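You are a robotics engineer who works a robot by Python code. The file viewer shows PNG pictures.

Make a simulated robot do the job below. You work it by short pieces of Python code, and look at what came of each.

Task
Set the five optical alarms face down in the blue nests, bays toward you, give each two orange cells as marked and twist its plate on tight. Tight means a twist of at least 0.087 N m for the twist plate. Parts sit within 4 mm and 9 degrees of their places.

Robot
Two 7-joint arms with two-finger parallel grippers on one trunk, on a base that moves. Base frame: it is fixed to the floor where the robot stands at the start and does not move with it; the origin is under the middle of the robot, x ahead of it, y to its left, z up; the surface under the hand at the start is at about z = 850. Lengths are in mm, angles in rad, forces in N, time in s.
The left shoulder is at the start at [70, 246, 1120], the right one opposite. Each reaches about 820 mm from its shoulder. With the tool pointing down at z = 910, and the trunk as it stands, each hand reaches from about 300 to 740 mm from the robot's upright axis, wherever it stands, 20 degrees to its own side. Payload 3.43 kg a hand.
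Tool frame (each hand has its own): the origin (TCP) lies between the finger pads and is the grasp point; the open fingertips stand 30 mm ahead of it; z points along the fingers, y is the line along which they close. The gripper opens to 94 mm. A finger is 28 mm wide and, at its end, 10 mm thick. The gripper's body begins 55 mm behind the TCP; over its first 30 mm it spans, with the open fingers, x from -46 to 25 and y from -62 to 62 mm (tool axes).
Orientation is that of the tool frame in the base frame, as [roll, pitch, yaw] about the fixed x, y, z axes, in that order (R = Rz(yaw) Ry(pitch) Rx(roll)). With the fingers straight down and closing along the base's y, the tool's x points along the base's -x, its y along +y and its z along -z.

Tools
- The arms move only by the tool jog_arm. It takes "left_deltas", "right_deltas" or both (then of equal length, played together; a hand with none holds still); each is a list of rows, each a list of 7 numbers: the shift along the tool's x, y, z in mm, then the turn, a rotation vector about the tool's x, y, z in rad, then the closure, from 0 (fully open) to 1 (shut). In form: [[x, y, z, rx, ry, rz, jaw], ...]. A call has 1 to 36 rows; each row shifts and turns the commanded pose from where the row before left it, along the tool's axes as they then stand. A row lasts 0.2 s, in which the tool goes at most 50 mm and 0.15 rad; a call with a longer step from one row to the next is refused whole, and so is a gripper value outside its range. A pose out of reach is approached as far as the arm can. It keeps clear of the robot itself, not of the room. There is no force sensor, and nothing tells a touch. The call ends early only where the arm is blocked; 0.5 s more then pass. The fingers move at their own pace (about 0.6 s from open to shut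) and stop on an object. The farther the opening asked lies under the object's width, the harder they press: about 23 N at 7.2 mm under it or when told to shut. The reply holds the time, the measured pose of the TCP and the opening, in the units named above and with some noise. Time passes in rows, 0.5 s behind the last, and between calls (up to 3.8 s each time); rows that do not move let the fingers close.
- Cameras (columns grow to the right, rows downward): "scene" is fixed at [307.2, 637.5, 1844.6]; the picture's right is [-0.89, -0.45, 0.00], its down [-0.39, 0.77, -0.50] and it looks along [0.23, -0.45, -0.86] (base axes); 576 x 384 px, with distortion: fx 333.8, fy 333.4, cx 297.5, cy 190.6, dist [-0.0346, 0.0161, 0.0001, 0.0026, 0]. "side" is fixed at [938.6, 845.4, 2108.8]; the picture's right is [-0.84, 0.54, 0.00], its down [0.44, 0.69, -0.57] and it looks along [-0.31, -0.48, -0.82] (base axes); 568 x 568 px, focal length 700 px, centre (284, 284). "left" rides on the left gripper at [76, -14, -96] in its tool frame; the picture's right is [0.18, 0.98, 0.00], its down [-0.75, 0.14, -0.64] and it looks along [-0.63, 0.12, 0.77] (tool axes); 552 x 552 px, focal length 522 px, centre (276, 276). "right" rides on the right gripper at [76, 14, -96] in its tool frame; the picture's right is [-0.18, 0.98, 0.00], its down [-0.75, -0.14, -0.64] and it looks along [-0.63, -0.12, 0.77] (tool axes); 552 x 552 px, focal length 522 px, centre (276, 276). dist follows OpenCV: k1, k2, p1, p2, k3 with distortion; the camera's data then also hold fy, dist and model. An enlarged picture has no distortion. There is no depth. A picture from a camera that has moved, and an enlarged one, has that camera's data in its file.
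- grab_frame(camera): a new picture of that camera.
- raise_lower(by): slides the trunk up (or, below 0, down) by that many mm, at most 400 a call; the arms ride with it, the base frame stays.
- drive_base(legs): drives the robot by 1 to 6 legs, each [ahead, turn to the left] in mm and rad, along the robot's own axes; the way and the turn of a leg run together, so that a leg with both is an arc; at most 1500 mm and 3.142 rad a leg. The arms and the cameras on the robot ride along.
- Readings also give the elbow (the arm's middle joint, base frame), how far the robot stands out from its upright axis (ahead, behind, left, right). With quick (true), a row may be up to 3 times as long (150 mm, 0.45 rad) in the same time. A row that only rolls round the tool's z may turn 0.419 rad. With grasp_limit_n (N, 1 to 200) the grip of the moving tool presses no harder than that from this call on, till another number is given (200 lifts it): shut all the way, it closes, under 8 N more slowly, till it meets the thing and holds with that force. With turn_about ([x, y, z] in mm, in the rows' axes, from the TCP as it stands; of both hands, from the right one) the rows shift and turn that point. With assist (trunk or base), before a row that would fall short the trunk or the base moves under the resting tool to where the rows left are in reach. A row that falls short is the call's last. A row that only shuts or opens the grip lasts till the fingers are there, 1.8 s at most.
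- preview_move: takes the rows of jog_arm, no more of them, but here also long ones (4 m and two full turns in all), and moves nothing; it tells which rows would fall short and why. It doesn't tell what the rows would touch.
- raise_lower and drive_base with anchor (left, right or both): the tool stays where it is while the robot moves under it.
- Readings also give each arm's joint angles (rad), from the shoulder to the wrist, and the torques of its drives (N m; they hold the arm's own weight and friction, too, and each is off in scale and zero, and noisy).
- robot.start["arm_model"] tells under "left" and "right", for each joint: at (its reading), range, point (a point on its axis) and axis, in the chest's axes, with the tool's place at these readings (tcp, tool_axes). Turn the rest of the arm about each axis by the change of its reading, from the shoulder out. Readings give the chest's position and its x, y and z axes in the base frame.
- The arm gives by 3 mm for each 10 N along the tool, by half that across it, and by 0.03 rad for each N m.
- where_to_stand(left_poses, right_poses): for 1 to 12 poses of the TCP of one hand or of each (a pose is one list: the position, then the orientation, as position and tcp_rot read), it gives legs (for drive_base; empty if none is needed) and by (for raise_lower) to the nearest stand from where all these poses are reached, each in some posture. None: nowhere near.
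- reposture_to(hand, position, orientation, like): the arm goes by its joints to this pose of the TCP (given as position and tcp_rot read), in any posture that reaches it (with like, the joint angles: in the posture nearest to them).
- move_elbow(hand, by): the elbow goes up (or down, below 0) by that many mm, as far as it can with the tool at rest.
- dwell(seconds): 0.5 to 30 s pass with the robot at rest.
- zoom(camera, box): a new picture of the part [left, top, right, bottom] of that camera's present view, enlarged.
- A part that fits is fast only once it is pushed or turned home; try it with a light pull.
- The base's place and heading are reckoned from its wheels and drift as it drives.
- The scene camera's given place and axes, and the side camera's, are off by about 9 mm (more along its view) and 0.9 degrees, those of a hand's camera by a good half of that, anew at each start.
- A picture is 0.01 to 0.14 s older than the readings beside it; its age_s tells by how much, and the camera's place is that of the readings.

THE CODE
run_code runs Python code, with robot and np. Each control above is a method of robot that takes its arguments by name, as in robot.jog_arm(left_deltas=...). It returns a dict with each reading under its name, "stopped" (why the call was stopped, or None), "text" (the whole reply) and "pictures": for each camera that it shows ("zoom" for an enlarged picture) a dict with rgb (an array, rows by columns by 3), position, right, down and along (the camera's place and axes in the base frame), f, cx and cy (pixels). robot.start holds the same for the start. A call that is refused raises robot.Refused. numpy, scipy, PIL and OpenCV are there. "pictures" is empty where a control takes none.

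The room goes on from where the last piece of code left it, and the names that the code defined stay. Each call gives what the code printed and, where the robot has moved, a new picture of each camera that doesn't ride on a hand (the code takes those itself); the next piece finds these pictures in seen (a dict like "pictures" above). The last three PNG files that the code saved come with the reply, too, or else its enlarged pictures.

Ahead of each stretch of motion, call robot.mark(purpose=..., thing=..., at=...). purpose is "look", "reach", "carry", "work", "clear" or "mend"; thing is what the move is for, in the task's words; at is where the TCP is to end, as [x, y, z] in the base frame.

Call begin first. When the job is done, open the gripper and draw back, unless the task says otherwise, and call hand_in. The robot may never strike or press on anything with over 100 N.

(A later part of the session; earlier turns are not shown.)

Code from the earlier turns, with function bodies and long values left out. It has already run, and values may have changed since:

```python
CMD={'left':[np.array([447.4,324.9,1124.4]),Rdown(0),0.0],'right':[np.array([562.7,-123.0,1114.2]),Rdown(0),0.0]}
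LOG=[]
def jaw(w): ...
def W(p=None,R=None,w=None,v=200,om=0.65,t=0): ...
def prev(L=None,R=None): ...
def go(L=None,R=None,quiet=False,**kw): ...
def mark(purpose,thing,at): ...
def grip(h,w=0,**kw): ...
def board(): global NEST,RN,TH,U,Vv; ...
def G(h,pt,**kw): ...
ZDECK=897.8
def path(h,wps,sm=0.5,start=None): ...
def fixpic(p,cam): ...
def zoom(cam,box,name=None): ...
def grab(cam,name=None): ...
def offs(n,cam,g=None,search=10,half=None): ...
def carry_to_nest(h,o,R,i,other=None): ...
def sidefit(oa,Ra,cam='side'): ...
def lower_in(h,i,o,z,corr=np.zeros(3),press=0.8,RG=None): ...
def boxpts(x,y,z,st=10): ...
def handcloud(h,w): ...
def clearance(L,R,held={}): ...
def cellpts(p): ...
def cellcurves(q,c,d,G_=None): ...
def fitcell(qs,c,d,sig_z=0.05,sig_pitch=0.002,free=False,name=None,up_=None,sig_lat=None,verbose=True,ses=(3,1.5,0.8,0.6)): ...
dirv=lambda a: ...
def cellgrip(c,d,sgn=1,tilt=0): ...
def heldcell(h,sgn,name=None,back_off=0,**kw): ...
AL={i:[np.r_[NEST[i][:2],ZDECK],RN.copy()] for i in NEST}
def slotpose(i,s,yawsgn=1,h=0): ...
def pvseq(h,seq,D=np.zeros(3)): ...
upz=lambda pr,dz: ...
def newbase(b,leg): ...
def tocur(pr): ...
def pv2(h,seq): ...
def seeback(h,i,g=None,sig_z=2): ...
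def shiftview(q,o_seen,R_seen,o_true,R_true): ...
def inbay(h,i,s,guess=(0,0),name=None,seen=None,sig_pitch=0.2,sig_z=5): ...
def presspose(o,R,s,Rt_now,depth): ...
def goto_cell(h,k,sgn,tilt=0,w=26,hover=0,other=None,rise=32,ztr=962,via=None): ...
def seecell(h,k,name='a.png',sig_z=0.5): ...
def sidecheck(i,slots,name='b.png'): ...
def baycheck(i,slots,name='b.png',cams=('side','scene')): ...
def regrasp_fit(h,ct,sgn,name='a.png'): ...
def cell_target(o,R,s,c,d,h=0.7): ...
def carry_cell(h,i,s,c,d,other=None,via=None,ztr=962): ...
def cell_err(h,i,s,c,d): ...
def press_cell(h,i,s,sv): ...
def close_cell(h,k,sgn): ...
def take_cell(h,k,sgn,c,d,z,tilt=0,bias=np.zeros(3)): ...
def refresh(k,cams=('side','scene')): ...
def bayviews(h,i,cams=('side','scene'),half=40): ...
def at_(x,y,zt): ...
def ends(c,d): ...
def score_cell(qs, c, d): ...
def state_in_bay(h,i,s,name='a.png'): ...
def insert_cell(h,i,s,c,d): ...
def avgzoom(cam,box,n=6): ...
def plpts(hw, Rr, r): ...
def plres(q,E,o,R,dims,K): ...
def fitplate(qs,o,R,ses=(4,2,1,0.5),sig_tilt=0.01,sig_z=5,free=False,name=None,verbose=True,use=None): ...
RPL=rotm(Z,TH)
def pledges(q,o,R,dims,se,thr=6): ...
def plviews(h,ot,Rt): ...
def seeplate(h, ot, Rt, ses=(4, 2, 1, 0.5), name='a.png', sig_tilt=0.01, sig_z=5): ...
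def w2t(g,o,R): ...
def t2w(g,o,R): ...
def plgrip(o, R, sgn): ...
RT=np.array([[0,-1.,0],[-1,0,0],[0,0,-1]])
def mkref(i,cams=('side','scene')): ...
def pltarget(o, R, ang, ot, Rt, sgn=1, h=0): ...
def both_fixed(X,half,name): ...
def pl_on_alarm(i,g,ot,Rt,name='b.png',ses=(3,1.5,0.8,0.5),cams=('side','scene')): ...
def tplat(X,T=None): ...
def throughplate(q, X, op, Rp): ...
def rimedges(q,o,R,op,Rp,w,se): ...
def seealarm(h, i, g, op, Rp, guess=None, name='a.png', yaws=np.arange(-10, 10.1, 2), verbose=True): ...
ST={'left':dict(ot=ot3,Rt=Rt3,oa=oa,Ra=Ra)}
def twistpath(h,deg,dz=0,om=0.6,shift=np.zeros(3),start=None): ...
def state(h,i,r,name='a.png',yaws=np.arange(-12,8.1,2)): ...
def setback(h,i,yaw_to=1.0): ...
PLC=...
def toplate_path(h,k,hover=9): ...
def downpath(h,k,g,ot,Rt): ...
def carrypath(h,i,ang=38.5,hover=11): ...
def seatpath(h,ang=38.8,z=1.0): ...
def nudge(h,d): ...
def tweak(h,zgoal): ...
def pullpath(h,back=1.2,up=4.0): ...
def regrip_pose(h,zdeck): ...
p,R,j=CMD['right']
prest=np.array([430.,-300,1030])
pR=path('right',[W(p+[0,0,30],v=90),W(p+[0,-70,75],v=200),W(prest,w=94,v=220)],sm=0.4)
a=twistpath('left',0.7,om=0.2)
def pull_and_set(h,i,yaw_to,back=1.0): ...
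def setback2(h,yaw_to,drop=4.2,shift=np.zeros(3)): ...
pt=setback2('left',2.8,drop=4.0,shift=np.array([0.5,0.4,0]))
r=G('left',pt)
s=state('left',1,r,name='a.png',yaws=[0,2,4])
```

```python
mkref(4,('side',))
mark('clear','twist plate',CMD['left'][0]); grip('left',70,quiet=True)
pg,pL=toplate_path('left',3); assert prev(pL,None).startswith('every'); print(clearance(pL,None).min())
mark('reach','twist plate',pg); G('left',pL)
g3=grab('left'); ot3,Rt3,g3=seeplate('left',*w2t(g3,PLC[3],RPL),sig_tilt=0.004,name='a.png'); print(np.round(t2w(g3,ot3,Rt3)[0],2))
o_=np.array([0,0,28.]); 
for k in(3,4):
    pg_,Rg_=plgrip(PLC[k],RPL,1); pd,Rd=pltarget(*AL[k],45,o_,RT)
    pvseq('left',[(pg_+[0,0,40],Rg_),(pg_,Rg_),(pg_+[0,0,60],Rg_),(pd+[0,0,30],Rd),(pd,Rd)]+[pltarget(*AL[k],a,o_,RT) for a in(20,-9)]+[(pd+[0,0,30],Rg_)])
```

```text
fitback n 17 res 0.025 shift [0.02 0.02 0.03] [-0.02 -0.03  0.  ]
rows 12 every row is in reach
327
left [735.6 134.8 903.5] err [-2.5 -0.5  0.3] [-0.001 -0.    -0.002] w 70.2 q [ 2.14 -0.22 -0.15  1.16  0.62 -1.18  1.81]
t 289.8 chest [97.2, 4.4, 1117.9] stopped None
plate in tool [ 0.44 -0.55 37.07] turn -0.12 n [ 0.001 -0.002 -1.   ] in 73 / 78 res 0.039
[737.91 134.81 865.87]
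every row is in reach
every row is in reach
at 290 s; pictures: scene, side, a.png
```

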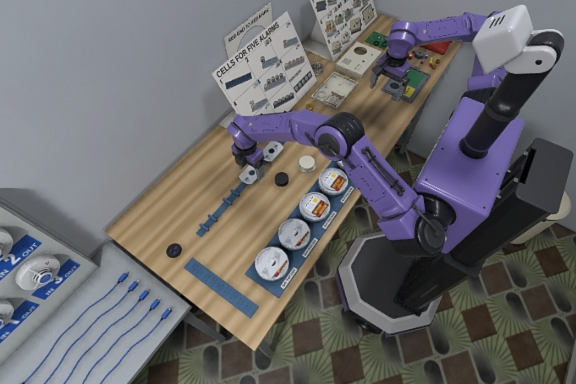

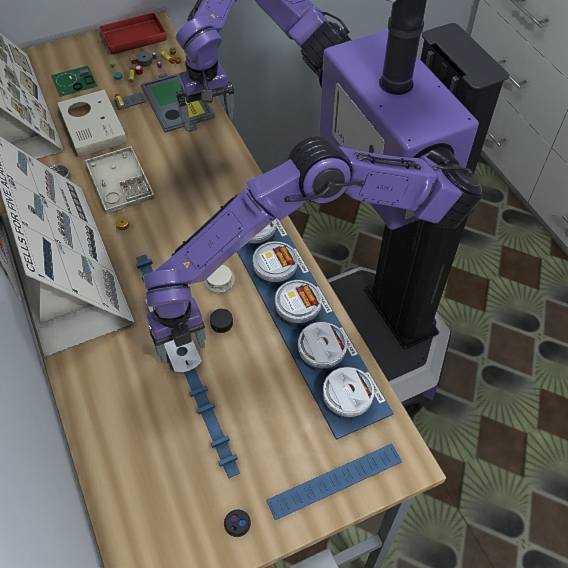

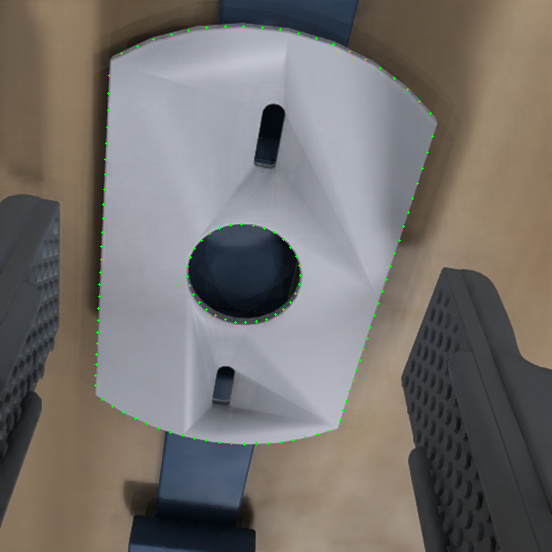

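```python
PDEP=28.3
pc,pL=downpath('left',3,g3,ot3,Rt3); mark('reach','twist plate',pc); G('left',pL)
ot3,Rt3,g3=seeplate('left',np.array([0,0,PDEP]),Rt3,sig_tilt=0.004,name='a.png')
```

```text
left [736.4 135.1 894.2] err [-2.2  0.4 -0.2] [ 0.002  0.002 -0.002] w 70.2 q [ 2.12 -0.22 -0.15  1.14  0.61 -1.18  1.82]
t 290.9 chest [97.3, 3.8, 1117.7] stopped None
plate in tool [-0.57 -0.14 28.78] turn -0.26 n [-0.003  0.002 -1.   ] in 70 / 79 res 0.037
at 291 s; pictures: scene, side, a.png
```

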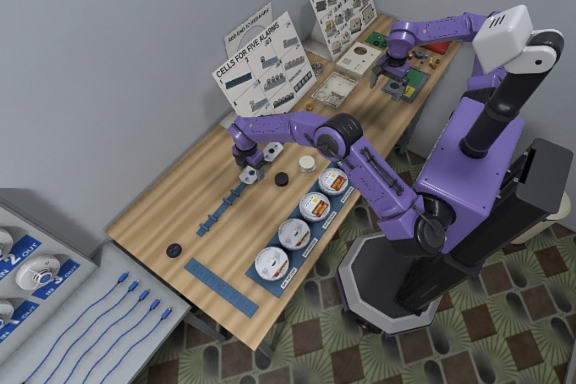

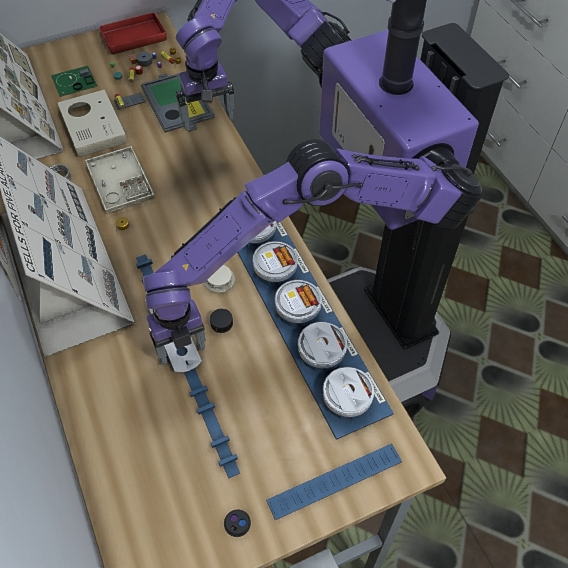

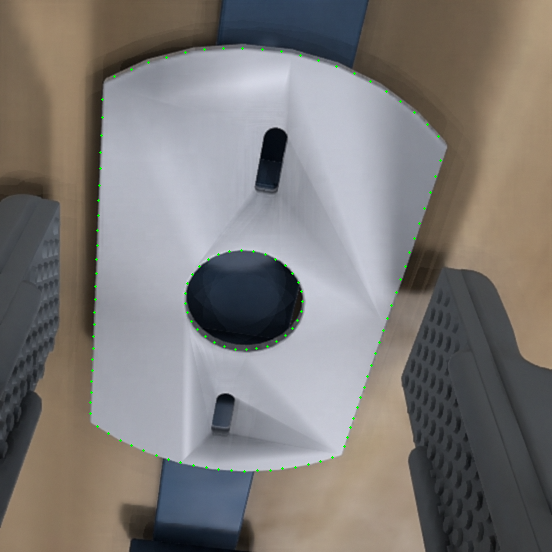

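```python
def closeplate(h,ot,Rt):
    p,R,j=CMD[h]; d=ot[2]-PDEP; pt=[]
    if abs(d)>0.3: p=p+R[:,2]*d; pt=[[p,R,j]]
    r=G(h,pt+[[p,R,1.0]],grasp_limit_n=12)
    o_,R_,g_=seeplate(h,np.array([ot[0],0,28.]),Rt,ses=(2,1,0.5),sig_tilt=0.02,name='a.png'); ST[h]=dict(ot=o_,Rt=R_,g=g_); return r
r=closeplate('left',ot3,Rt3)
```

```text
left [737.  135.3 892.4] err [-1.6  0.6 -1.6] [0.002 0.003 0.002] w 57.2 q [ 2.12 -0.22 -0.16  1.14  0.61 -1.18  1.82]
t 291.9 chest [97.3, 3.9, 1117.7] stopped None
plate in tool [5.200e-01 1.000e-02 2.692e+01] turn -0.03 n [-0.006 -0.005 -1.   ] in 58 / 73 res 0.048
at 292 s; pictures: scene, side, a.png
```

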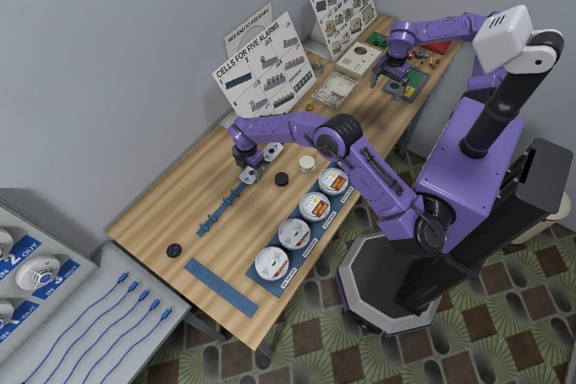

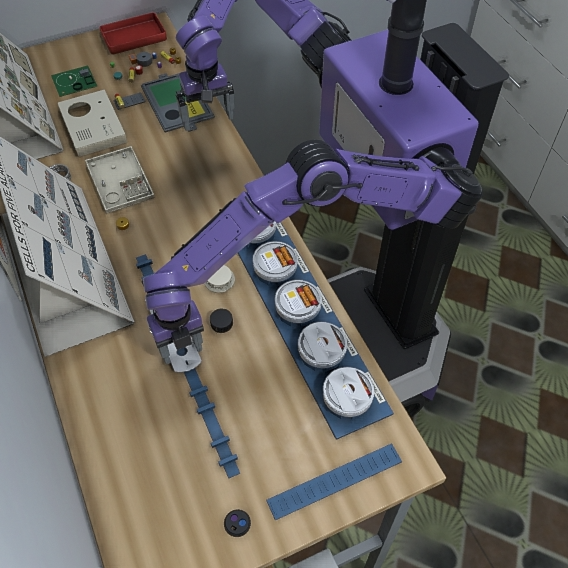

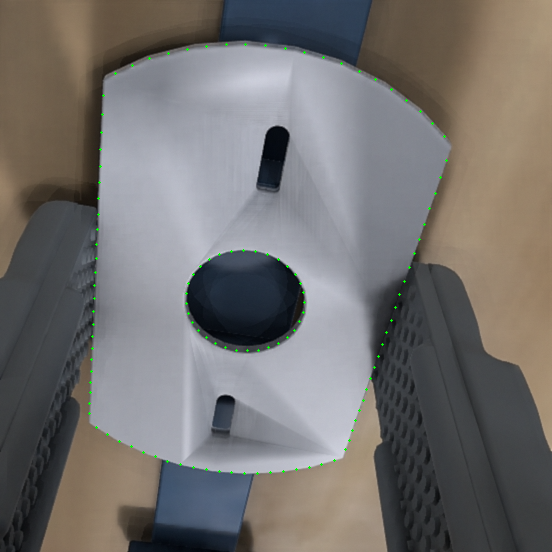

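```python
p,R,j=CMD['left']; mark('mend','twist plate',p+[0,0,0.95])
r=G('left',[[p,R,jaw(62)],[p+[0,0,0.95],R,jaw(62)]])
ot3,Rt3,g3=seeplate('left',np.array([0,0,PDEP]),Rt3,sig_tilt=0.004,name='a.png')
```

```text
left [737.7 134.6 894.4] err [-0.9 -0.1 -0.5] [0.002 0.003 0.002] w 62.2 q [ 2.12 -0.22 -0.16  1.14  0.61 -1.18  1.82]
t 292.9 chest [97.2, 3.9, 1117.7] stopped None
plate in tool [ 0.38  0.25 27.75] turn 0.01 n [-0.007  0.003 -1.   ] in 71 / 76 res 0.036
at 293 s; pictures: scene, side, a.png
```

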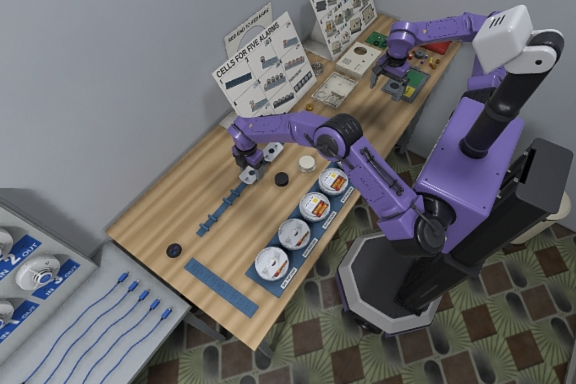

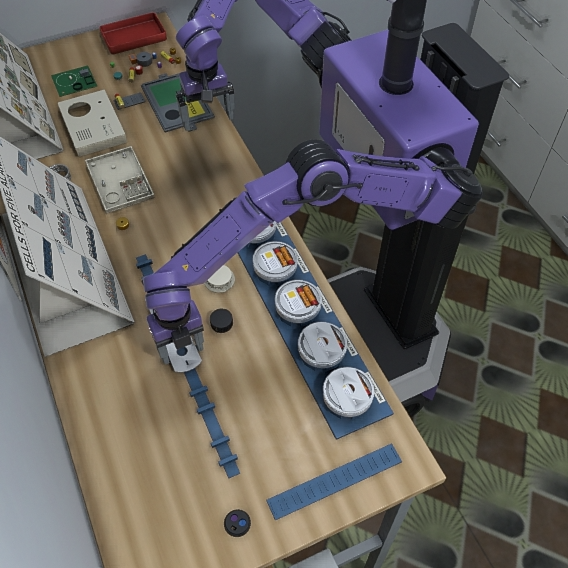

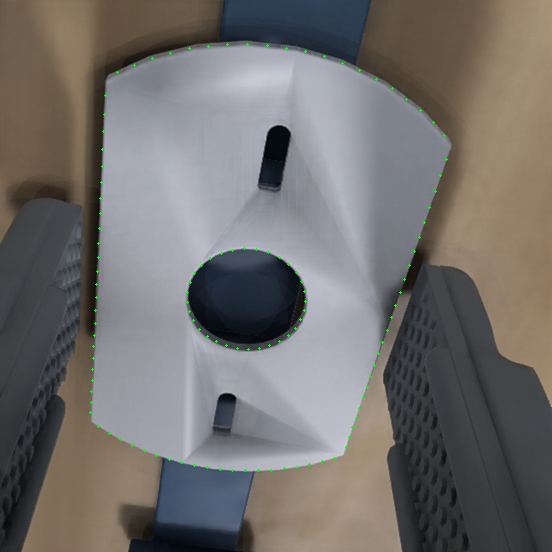

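```python
r=G('left',nudge('left',np.array([0,0,0.55])))
ot3,Rt3,g3=seeplate('left',np.array([0,0,PDEP]),Rt3,sig_tilt=0.004,name='a.png')
```

```text
left [737.8 134.5 894.5] err [-0.8 -0.2 -1. ] [0.002 0.003 0.002] w 62.2 q [ 2.12 -0.22 -0.16  1.14  0.61 -1.18  1.82]
t 293.1 chest [97.2, 3.9, 1117.7] stopped None
plate in tool [ 0.36  0.3  27.89] turn -0.01 n [-0.007  0.003 -1.   ] in 69 / 77 res 0.036
at 293 s; pictures: scene, side, a.png
```

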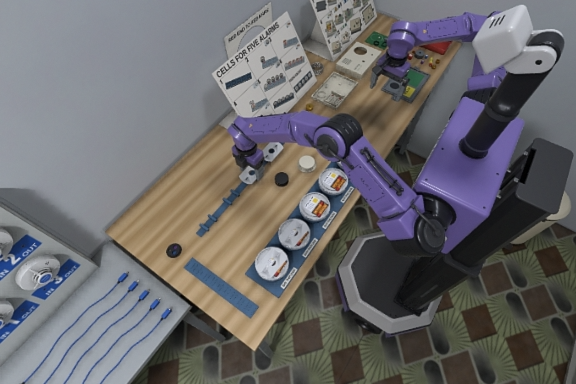

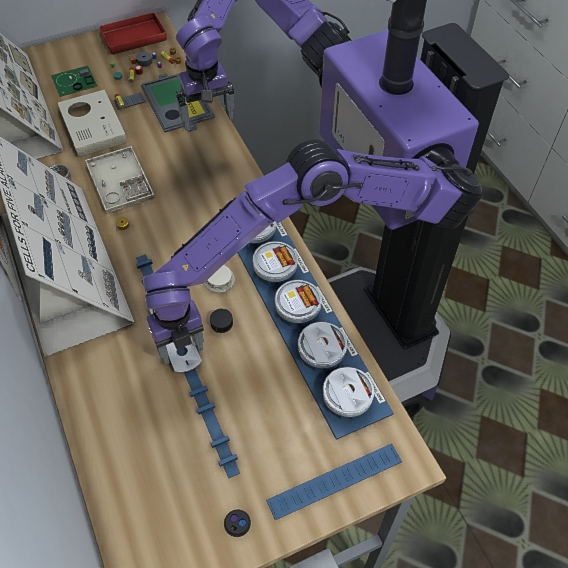

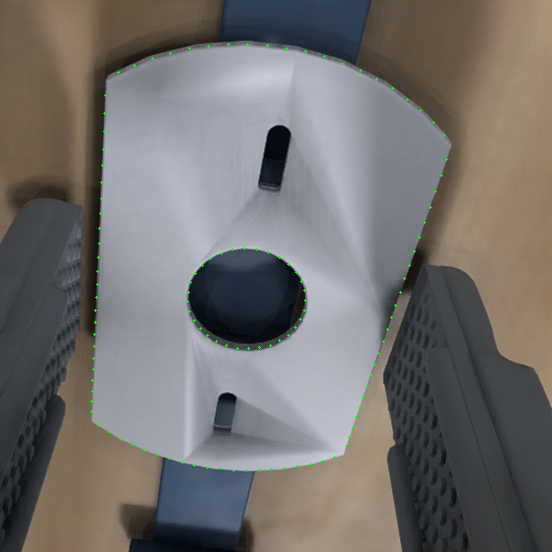

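```python
ot3,Rt3,g3=seeplate('left',ot3,Rt3,sig_tilt=0.004,name=None); print(g3.get('age_s'))
print([ (round(l[1]['time_s'],1)) for l in LOG[-8:]])
```

```text
plate in tool [ 0.37  0.3  27.87] turn -0.0 n [-0.007  0.003 -1.   ] in 71 / 76 res 0.039
0.046
[285.3, 286.2, 286.8, 289.8, 290.9, 291.9, 292.9, 293.1]
at 293 s; pictures: 1717_zoom.png, 1718_zoom.png, 1719_zoom.png
```

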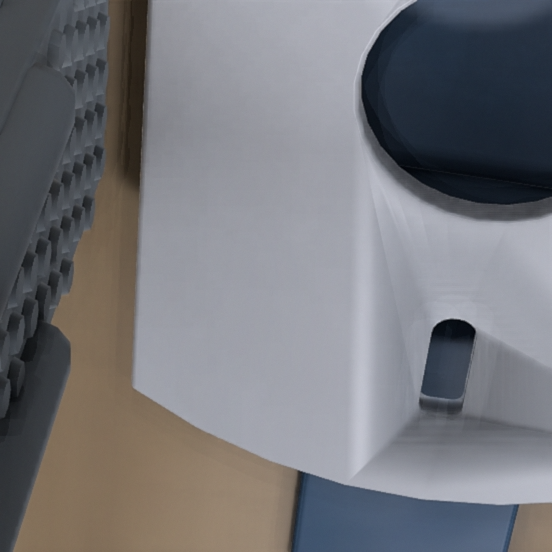

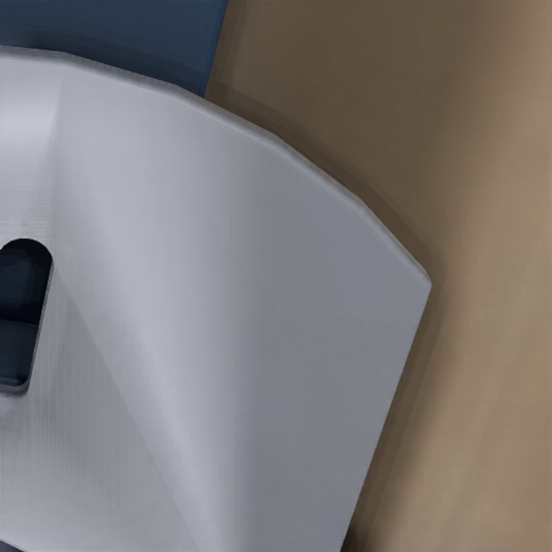

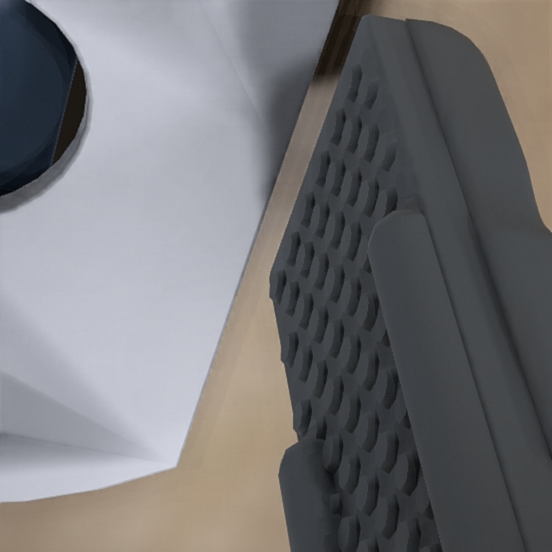

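```python
r=grip('left',0,grasp_limit_n=12)
o_,R_,g_=seeplate('left',ot3,Rt3,ses=(2,1,0.5),sig_tilt=0.02,name='a.png'); ST['left']=dict(ot=o_,Rt=R_,g=g_)
```

```text
left [738.  134.4 894.5] err [-0.6 -0.3 -1. ] [0.002 0.003 0.002] w 57.0 q [ 2.12 -0.22 -0.16  1.14  0.61 -1.18  1.82]
t 293.9 chest [97.2, 3.9, 1117.7] stopped None
plate in tool [ 3.500e-01 -2.000e-02  2.777e+01] turn -0.02 n [-0.007  0.01  -1.   ] in 64 / 70 res 0.039
at 294 s; pictures: scene, side, a.png
```

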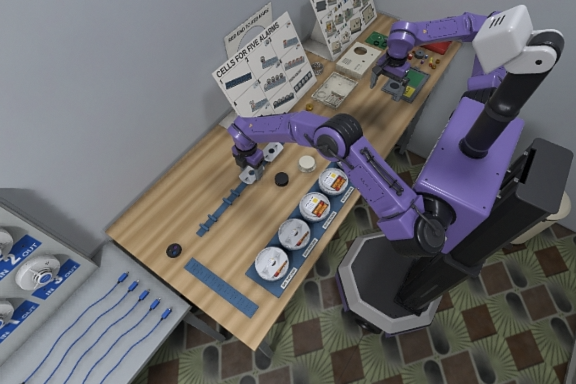

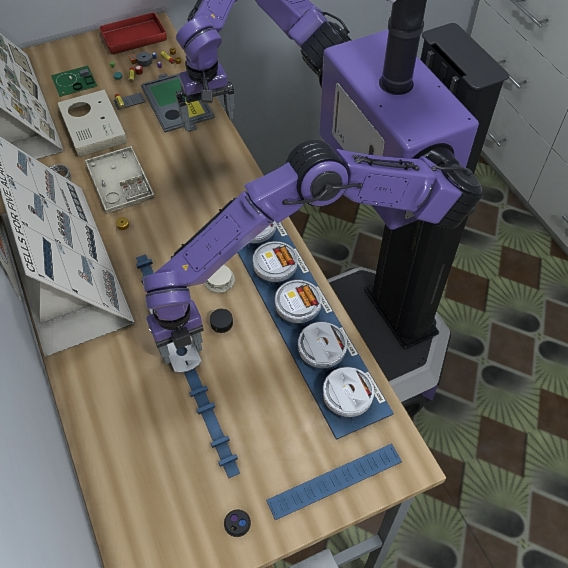

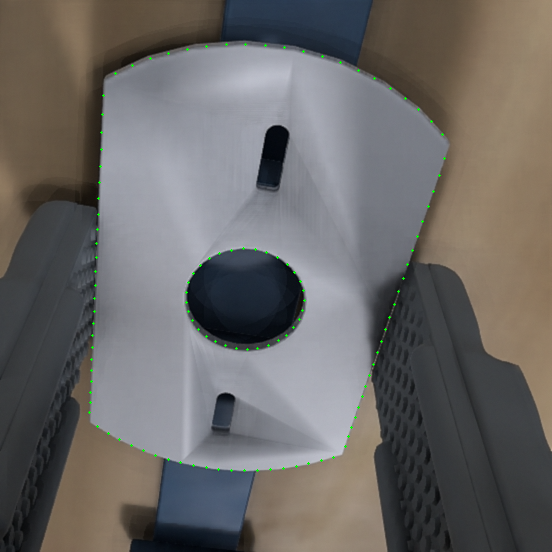

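```python
pd,pL=carrypath('left',3,ang=44.5); assert prev(pL,None).startswith('every')
mark('carry','twist plate',pd); r=G('left',pL); print(r['left_joint torques'])
s=state('left',3,r,name='a.png',yaws=np.arange(-4,4.1,2))
```

```text
rows 13 every row is in reach
left [477.  168.5 936.6] err [-2.7 -0.5 -1.9] [ 0.002 -0.002  0.004] w 57.0 q [ 2.94 -0.14  0.13  2.36  0.36 -0.66  2.48]
t 297.0 chest [97.1, 3.7, 1118.2] stopped None
[8.64, 2.14, -0.68, -5.26, -0.02, -0.03, 0.1]
plate in tool [ 0.44 -0.05 27.74] turn -0.05 n [-0.006  0.008 -1.   ] in 69 / 71 res 0.018
coarse [ 0.82  0.    0.3  -0.3 ] ncc 0.8 rim 36 0.05 | plate on alarm [-0.22 -0.21 11.79] angle 44.21 tilt [-0.01  -0.004] | alarm yaw 0.69 at [-0.5 -0.  -0.7]
torque7 0.1 w 57.0
at 297 s; pictures: scene, side, a.png
```

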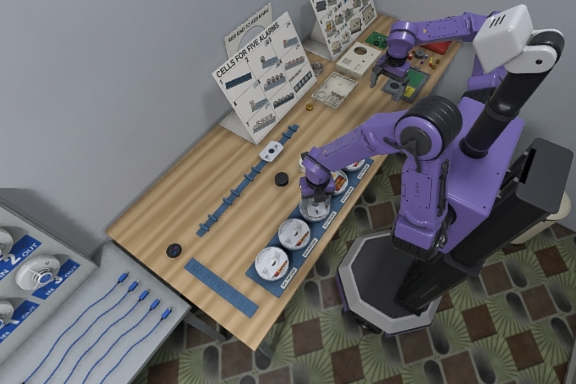

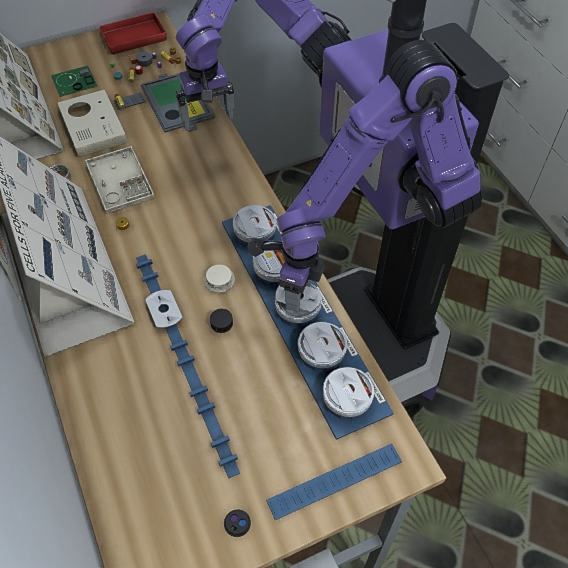

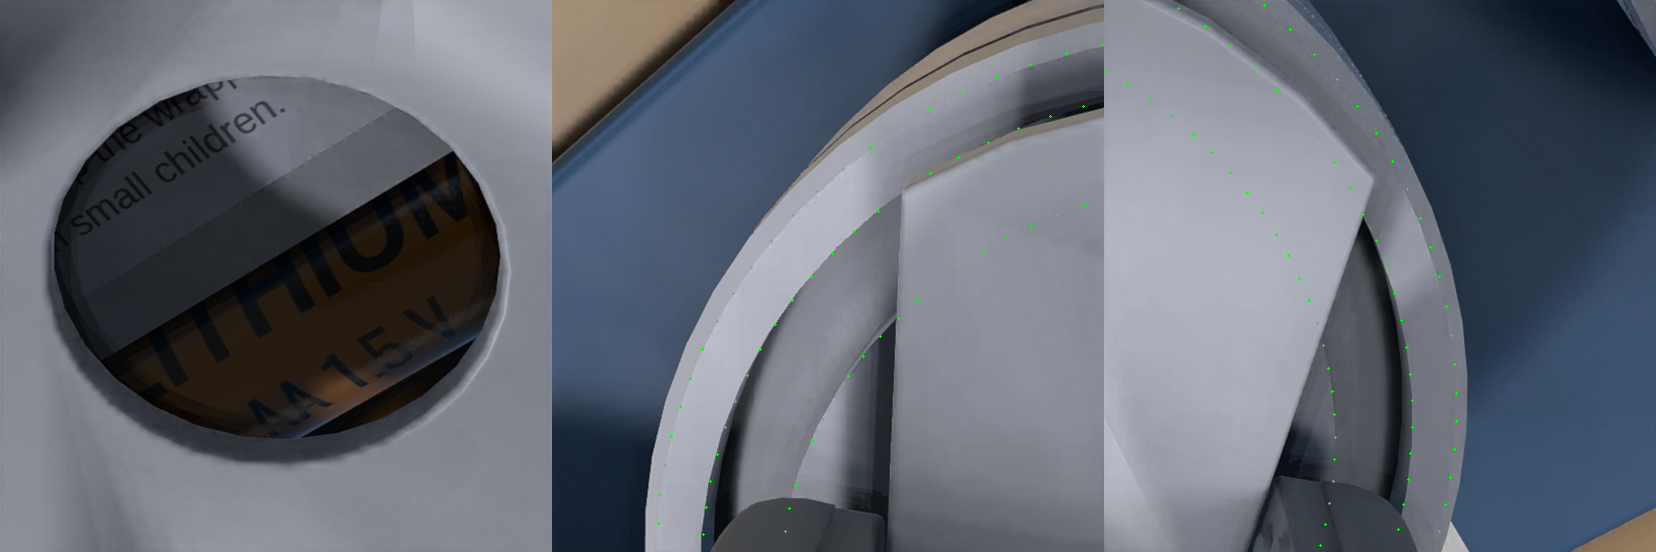

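```python
pc,pL=seatpath('left',ang=44.8,z=1.1); mark('carry','twist plate',pc); r=G('left',pL); print(r['left_joint torques'])
s=state('left',3,r,name='a.png',yaws=np.arange(-4,4.1,2)); print('  deck in tool',np.round(s['oa'],2))
```

```text
left [479.  169.4 926.9] err [-1.1  0.2 -0.9] [-0.     0.003 -0.   ] w 57.0 q [ 2.9  -0.13  0.12  2.35  0.36 -0.63  2.47]
t 298.1 chest [96.6, 4.8, 1119.8] stopped None
[7.21, 2.58, -0.18, -5.07, 0.11, 0.0, 0.11]
plate in tool [ 0.49 -0.03 27.75] turn -0.07 n [-0.001  0.008 -1.   ] in 65 / 71 res 0.026
coarse [ 0.68  2.   -0.3   0.6 ] ncc 0.76 rim 42 0.1 | plate on alarm [0.1  0.1  2.89] angle 45.06 tilt [ 0.004 -0.002] | alarm yaw 0.31 at [-0.9  0.8 -0.3]
torque7 0.11 w 57.0
  deck in tool [ 0.5   0.09 30.65]
at 298 s; pictures: scene, side, a.png
```

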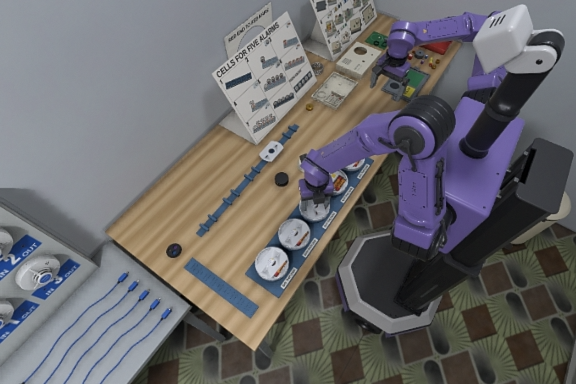

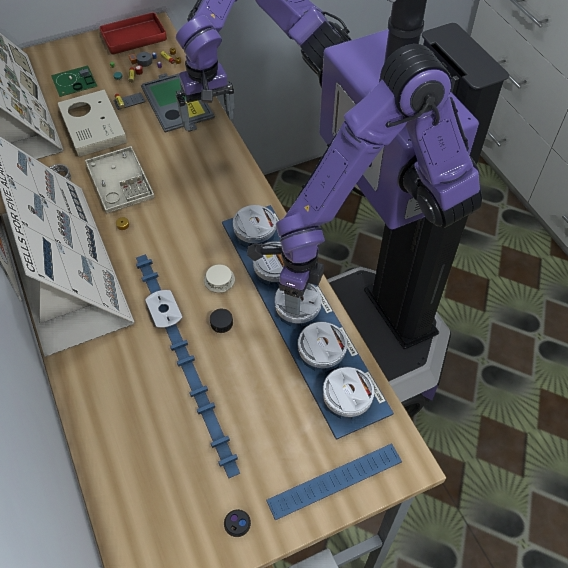

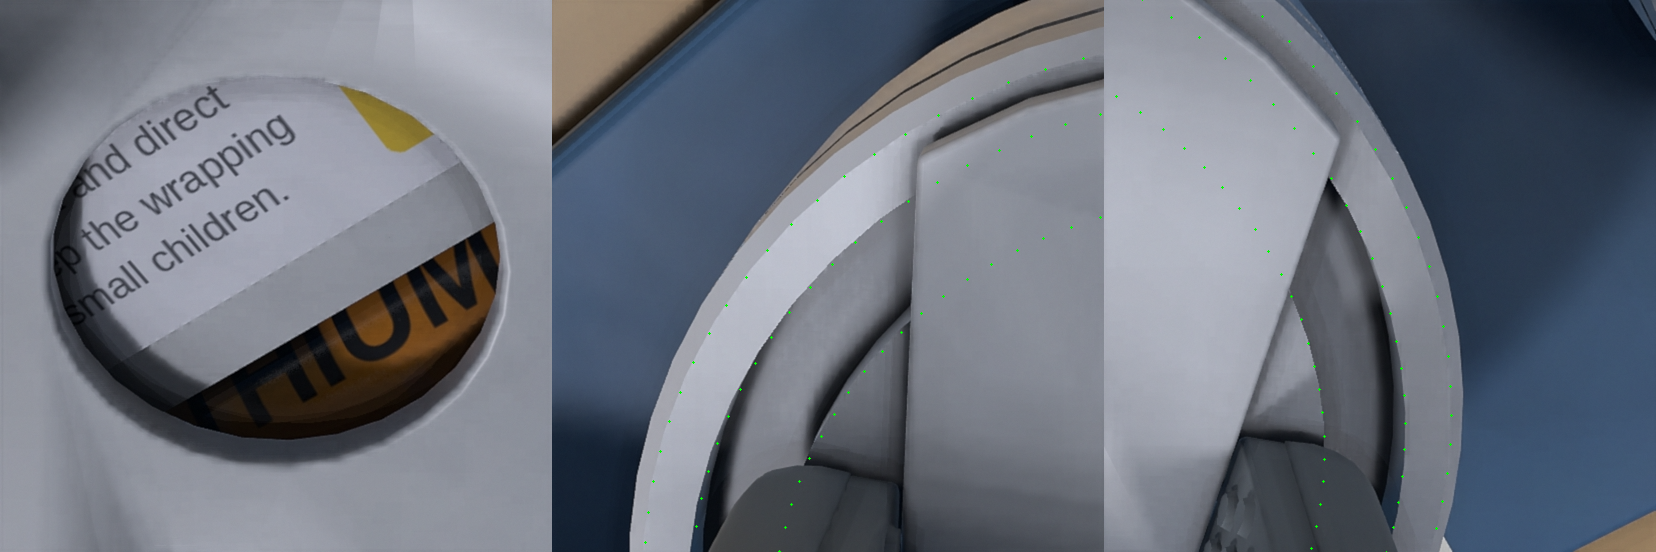

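```python
def twisthome(h,i,extra=0.5):
    s=ST[h]; s['a0']=s['ang']; tot=45.1+s['ay']+6.45+extra
    a=twistpath(h,tot-4,dz=0.5); a+=twistpath(h,4,om=0.2,start=a[-1])
    assert prev(a,None).startswith('every'); mark('work','twist plate',a[-1][0]); r=G(h,a); print(r[h+'_joint torques'])
    s=state(h,i,r,name='a.png',yaws=[-8,-6,-4]); print('  deck in tool',np.round(s['oa'],2),'travel',round(s['a0']-s['ang'],2))
twisthome('left',3)
```

```text
rows 10 every row is in reach
left [478.9 169.3 928.3] err [-1.6  0.2 -0. ] [-0.    -0.008  0.015] w 57.0 q [ 2.87  0.06  0.17  2.36 -0.04 -0.62  1.92]
t 300.6 chest [97.0, 4.6, 1119.6] stopped None
[7.54, 1.28, 0.89, -3.19, -0.37, -0.65, -0.21]
plate in tool [ 0.72  0.05 28.15] turn -0.01 n [-0.     0.001 -1.   ] in 55 / 76 res 0.05
coarse [ 0.74 -8.    0.3  -1.5 ] ncc 0.7 rim 31 0.05 | plate on alarm [-0.15  0.21  2.12] angle -0.04 tilt [-0.002 -0.005] | alarm yaw -6.46 at [-0.6 -1.3 -0.6]
torque7 -0.21 w 57.0
  deck in tool [ 0.93 -0.1  30.27] travel 45.11
at 301 s; pictures: scene, side, a.png
```

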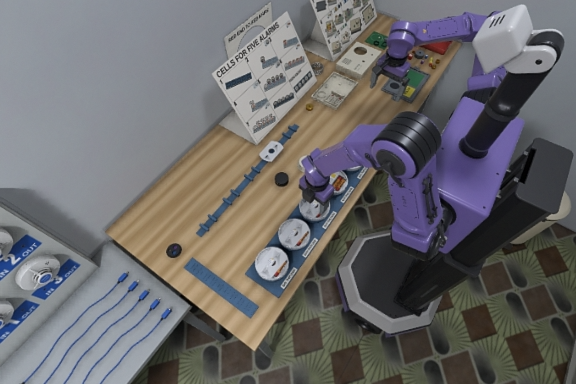

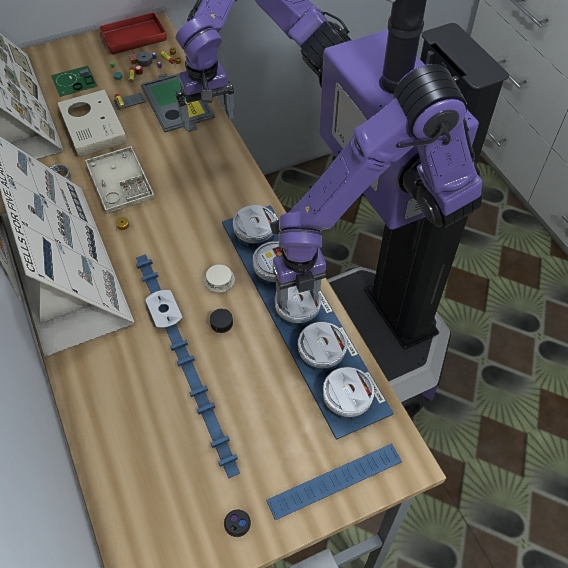

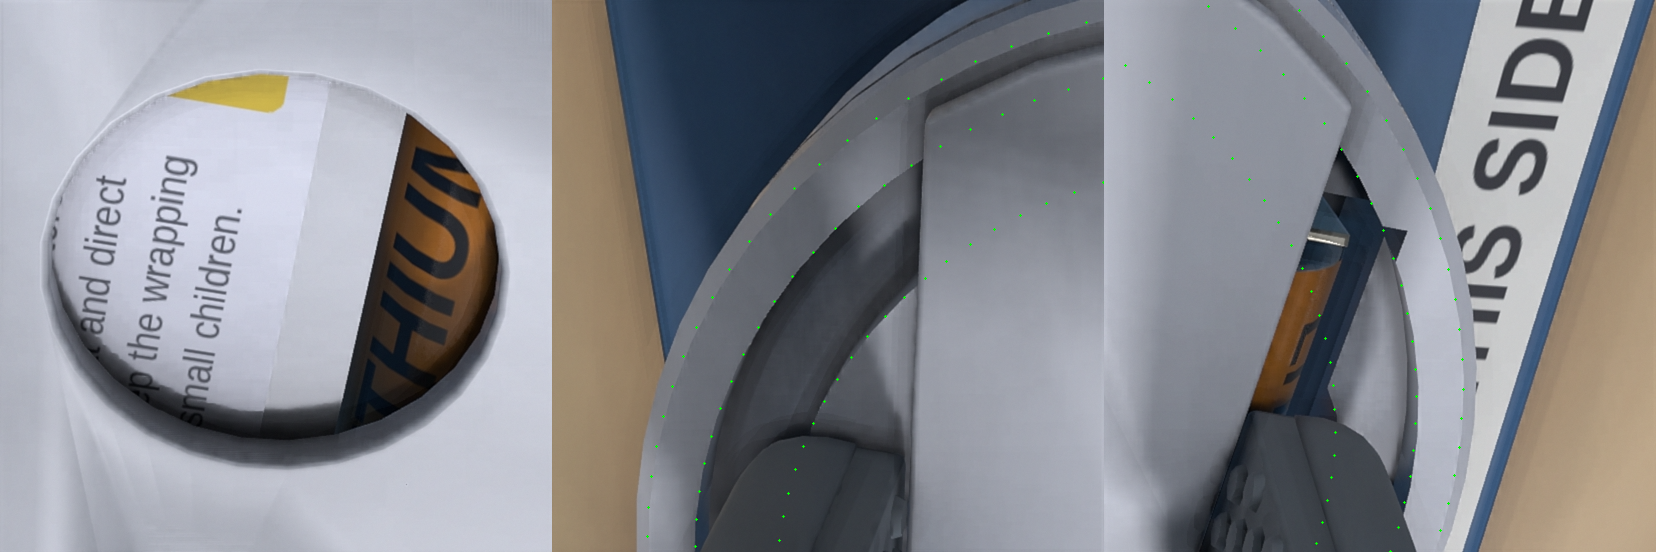

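```python
def snug(h,i,deg=0.7):
    a1=ST[h]['ang']; r=G(h,twistpath(h,deg,om=0.2)); print(r[h+'_joint torques'])
    s=state(h,i,r,name='a.png',yaws=[-8,-6,-4]); print('  deck in tool',np.round(s['oa'],2),'moved',round(a1-s['ang'],2),'travel',round(s['a0']-s['ang'],2))
snug('left',3)
```

```text
left [479.  169.5 928.3] err [-1.5  0.4 -0. ] [-0.001 -0.005  0.019] w 57.2 q [ 2.87  0.06  0.17  2.35 -0.04 -0.62  1.91]
t 301.3 chest [96.9, 4.6, 1119.7] stopped None
[6.64, 1.35, 1.11, -3.11, -0.34, -0.94, -0.36]
plate in tool [ 0.84  0.03 28.19] turn -0.36 n [-0.001  0.001 -1.   ] in 52 / 75 res 0.048
coarse [ 0.64 -6.   -0.3  -2.4 ] ncc 0.71 rim 31 0.05 | plate on alarm [-0.14  0.28  2.06] angle -0.06 tilt [ 0.    -0.006] | alarm yaw -6.37 at [-1.5 -2.4  0. ]
torque7 -0.36 w 57.2
  deck in tool [ 1.13 -0.12 30.25] moved 0.02 travel 45.12
at 301 s; pictures: scene, side, a.png
```

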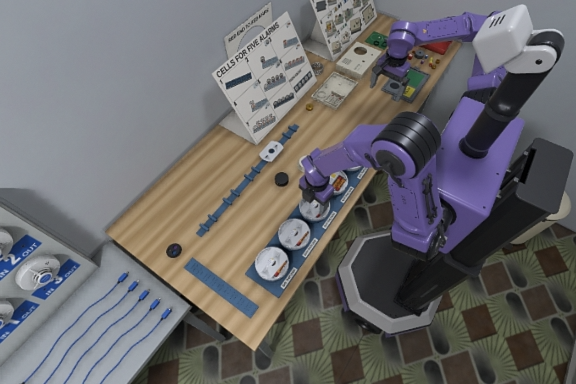

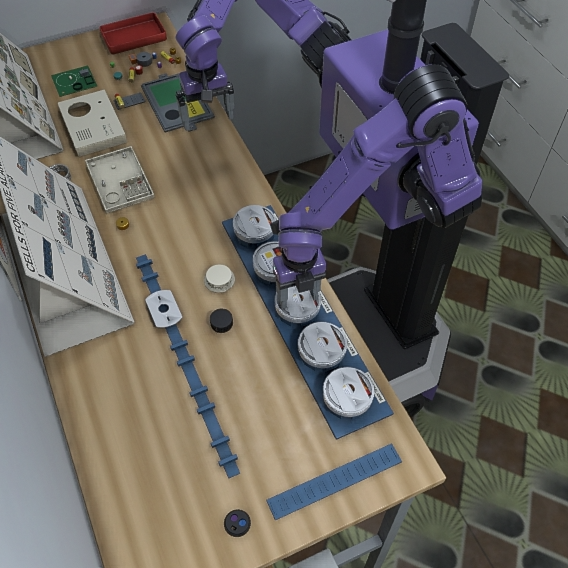

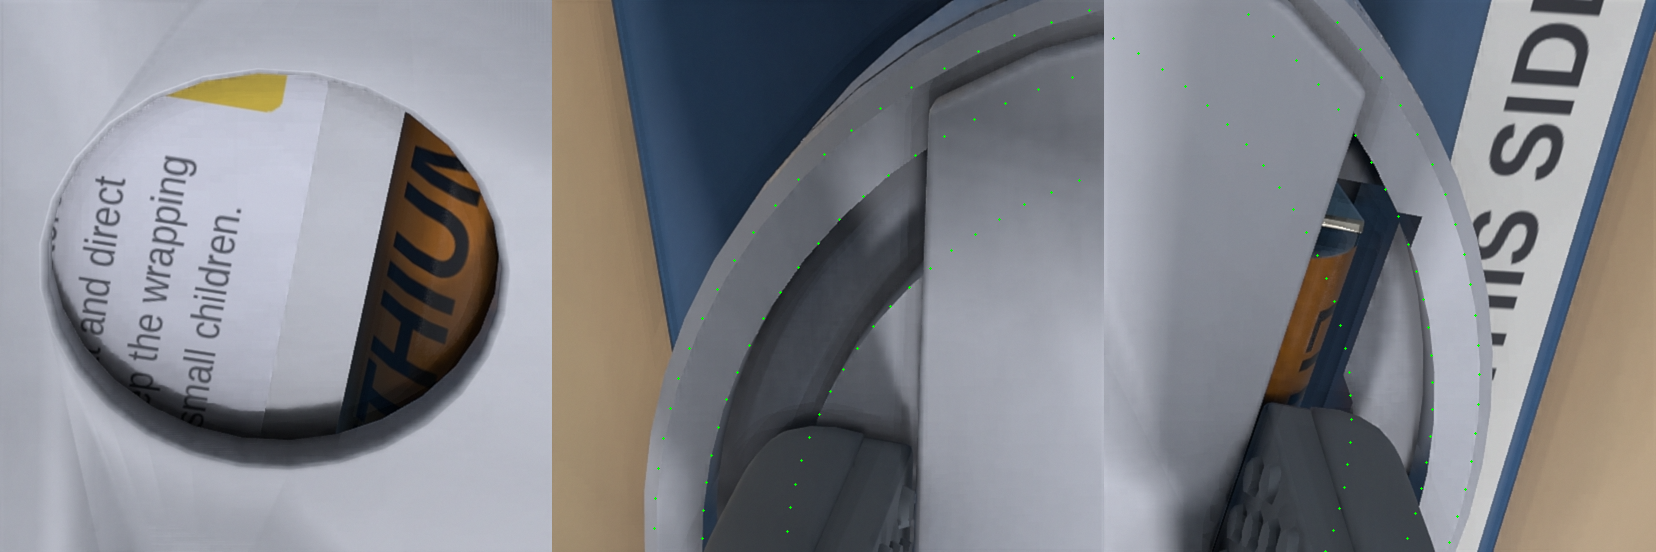

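```python
def pull_and_set(h,i,yaw_to=0.0,back=1.3,up=4.8):
    z0=t2w(ST[h]['g'],ST[h]['oa'],ST[h]['Ra'])[0][2]; a0=ST[h]['ang']
    a=pullpath(h,back,up); mark('work','twist plate',a[-1][0]); r=G(h,a)
    s=state(h,i,r,name=None,yaws=[-8,-6,-4]); z1=t2w(s['g'],s['oa'],s['Ra'])[0][2]; print('  deck in tool',np.round(s['oa'],2),'rose',round(z1-z0,1))
    assert r[h+'_grip_width']>55 and s['oa'][2]<31.5 and z1-z0>1.5 and abs(s['ang']-a0)<0.4
    e=t2w(s['g'],s['oa'],s['Ra'])[0]-np.r_[NEST[i][:2],ZDECK]
    pt=setback2(h,yaw_to,drop=up,shift=-np.clip(np.r_[e[:2],0]*0.4,-.8,.8)); mark('carry','optical alarm',pt[-1][0]); r=G(h,pt)
    s=state(h,i,r,name='a.png',yaws=[-2,0,2,4]); assert abs(s['ang']-a0)<0.4
pull_and_set('left',3)
```

```text
left [480.  168.5 931.1] err [-0.5 -0.6 -2. ] [ 0.001 -0.002  0.003] w 56.8 q [ 2.88  0.06  0.18  2.35 -0.03 -0.64  1.92]
t 302.2 chest [97.9, 3.7, 1119.1] stopped None
plate in tool [ 0.77  0.08 28.23] turn -0.43 n [-0.001  0.002 -1.   ] in 52 / 75 res 0.038
coarse [ 0.64 -6.   -0.    2.4 ] ncc 0.7 rim 32 0.05 | plate on alarm [-0.18  0.37  2.03] angle 0.03 tilt [ 0.001 -0.005] | alarm yaw -6.07 at [-0.4 -0.7  4.5]
torque7 -0.06 w 56.8
  deck in tool [ 1.15 -0.11 30.26] rose 4.5
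left [478.5 168.1 927.8] err [-2.1 -1.4 -0.5] [ 0.001 -0.003  0.002] w 56.8 q [ 2.88  0.03  0.17  2.36  0.02 -0.62  1.97]
t 303.2 chest [96.0, 4.5, 1119.7] stopped None
plate in tool [8.800e-01 2.000e-02 2.818e+01] turn -0.3 n [-0.     0.001 -1.   ] in 55 / 75 res 0.063
coarse [ 0.62  0.   -0.   -1.5 ] ncc 0.66 rim 32 0.05 | plate on alarm [-0.11  0.25  2.04] angle -0.01 tilt [ 0.001 -0.008] | alarm yaw -0.05 at [-0.8 -1.3 -0.1]
torque7 0.16 w 56.8
at 303 s; pictures: scene, side, a.png
```

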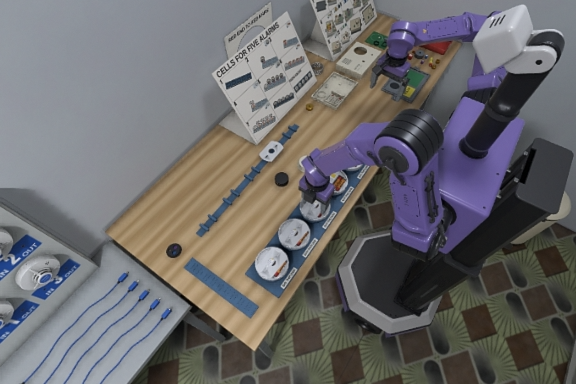

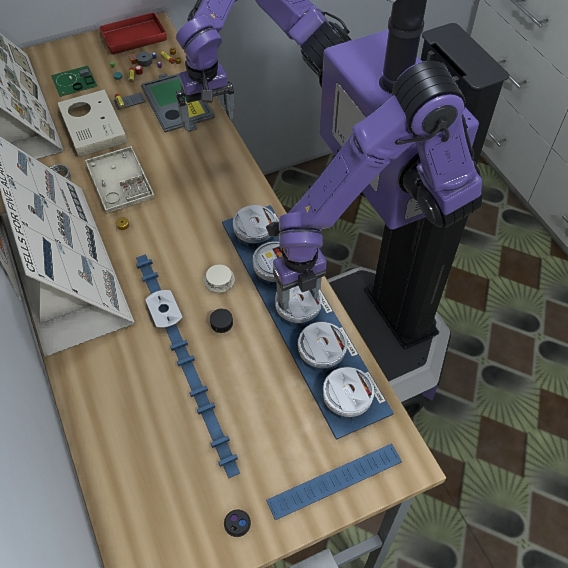

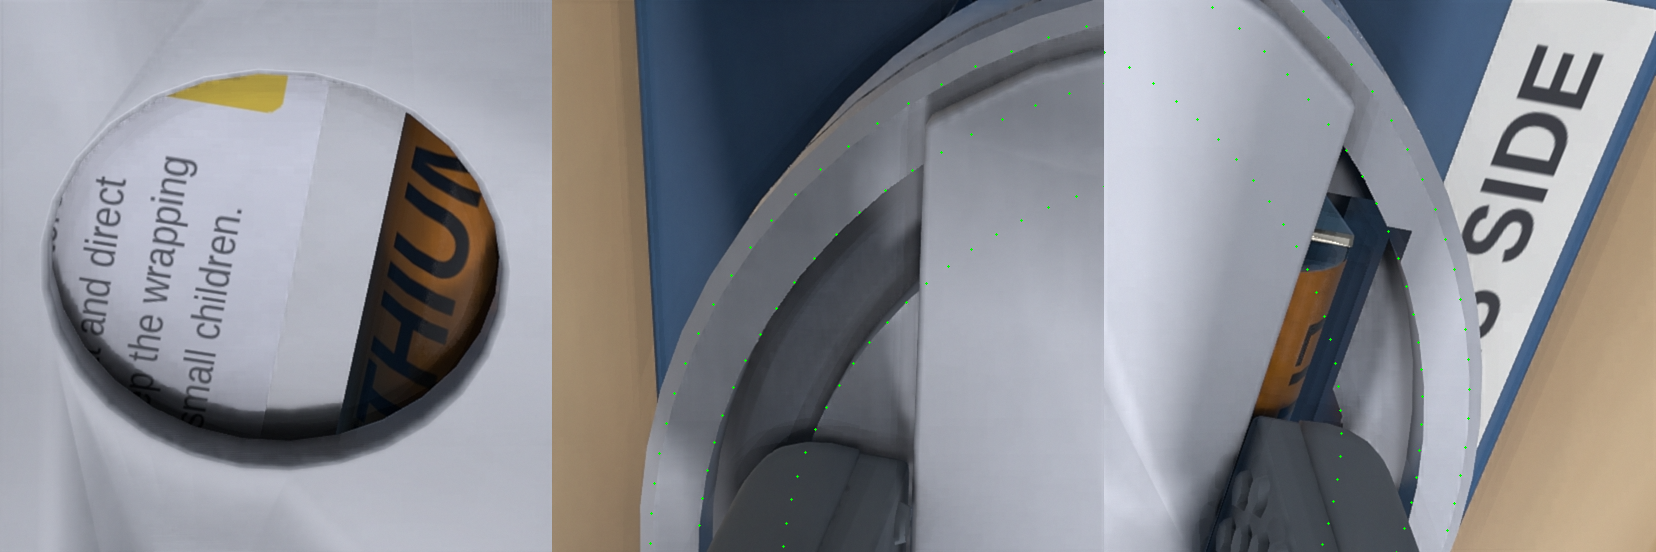

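```python
mark('clear','twist plate',CMD['left'][0]); grip('left',70,quiet=True)
pg,pL=toplate_path('left',4); assert prev(pL,None).startswith('every'); print(clearance(pL,None).min())
mark('reach','twist plate',pg); G('left',pL)
g4=grab('left'); ot4,Rt4,g4=seeplate('left',*w2t(g4,PLC[4],RPL),sig_tilt=0.004,name='a.png'); print(np.round(t2w(g4,ot4,Rt4)[0],2))
```

```text
rows 11 every row is in reach
209
left [722.9  19.9 901.6] err [-0.3 -1.2 -1.8] [0.005 0.001 0.002] w 70.0 q [ 2.07 -0.22  0.21  0.99  0.26 -1.26  2.23]
t 306.5 chest [96.2, 4.3, 1119.5] stopped None
plate in tool [-0.43  0.37 35.39] turn 0.03 n [-0.006  0.002 -1.   ] in 73 / 78 res 0.038
[721.93  22.17 865.45]
at 306 s; pictures: scene, side, a.png
```

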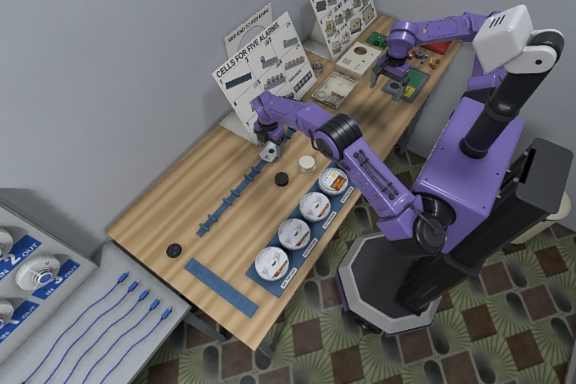

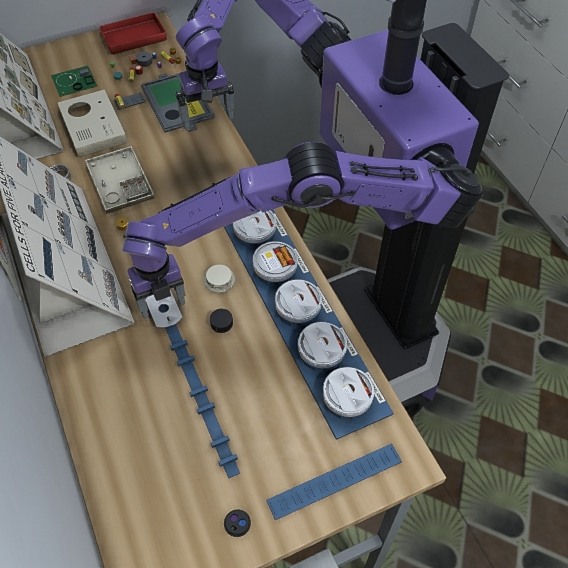

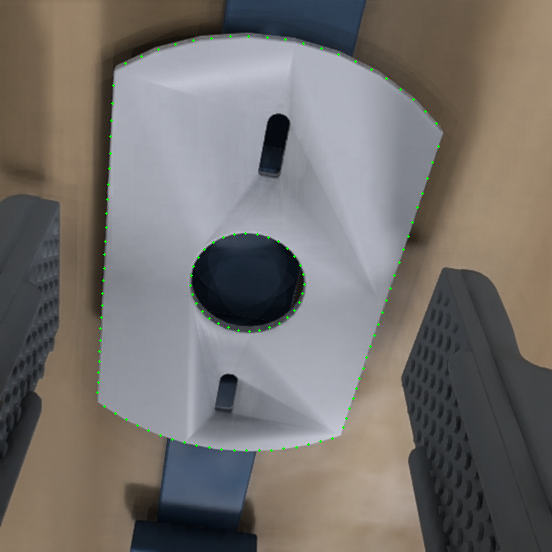

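```python
pc,pL=downpath('left',4,g4,ot4,Rt4); mark('reach','twist plate',pc); G('left',pL)
ot4,Rt4,g4=seeplate('left',np.array([0,0,PDEP]),Rt4,sig_tilt=0.004,name='a.png')
```

```text
left [723.4  21.4 895.7] err [ 0.5 -0.4 -0.6] [ 0.004 -0.005  0.003] w 70.0 q [ 2.07 -0.22  0.21  1.01  0.25 -1.22  2.22]
t 307.4 chest [96.0, 4.3, 1119.5] stopped None
plate in tool [ 0.72 -0.05 29.91] turn 0.03 n [ 0.002 -0.003 -1.   ] in 75 / 80 res 0.042
at 307 s; pictures: scene, side, a.png
```

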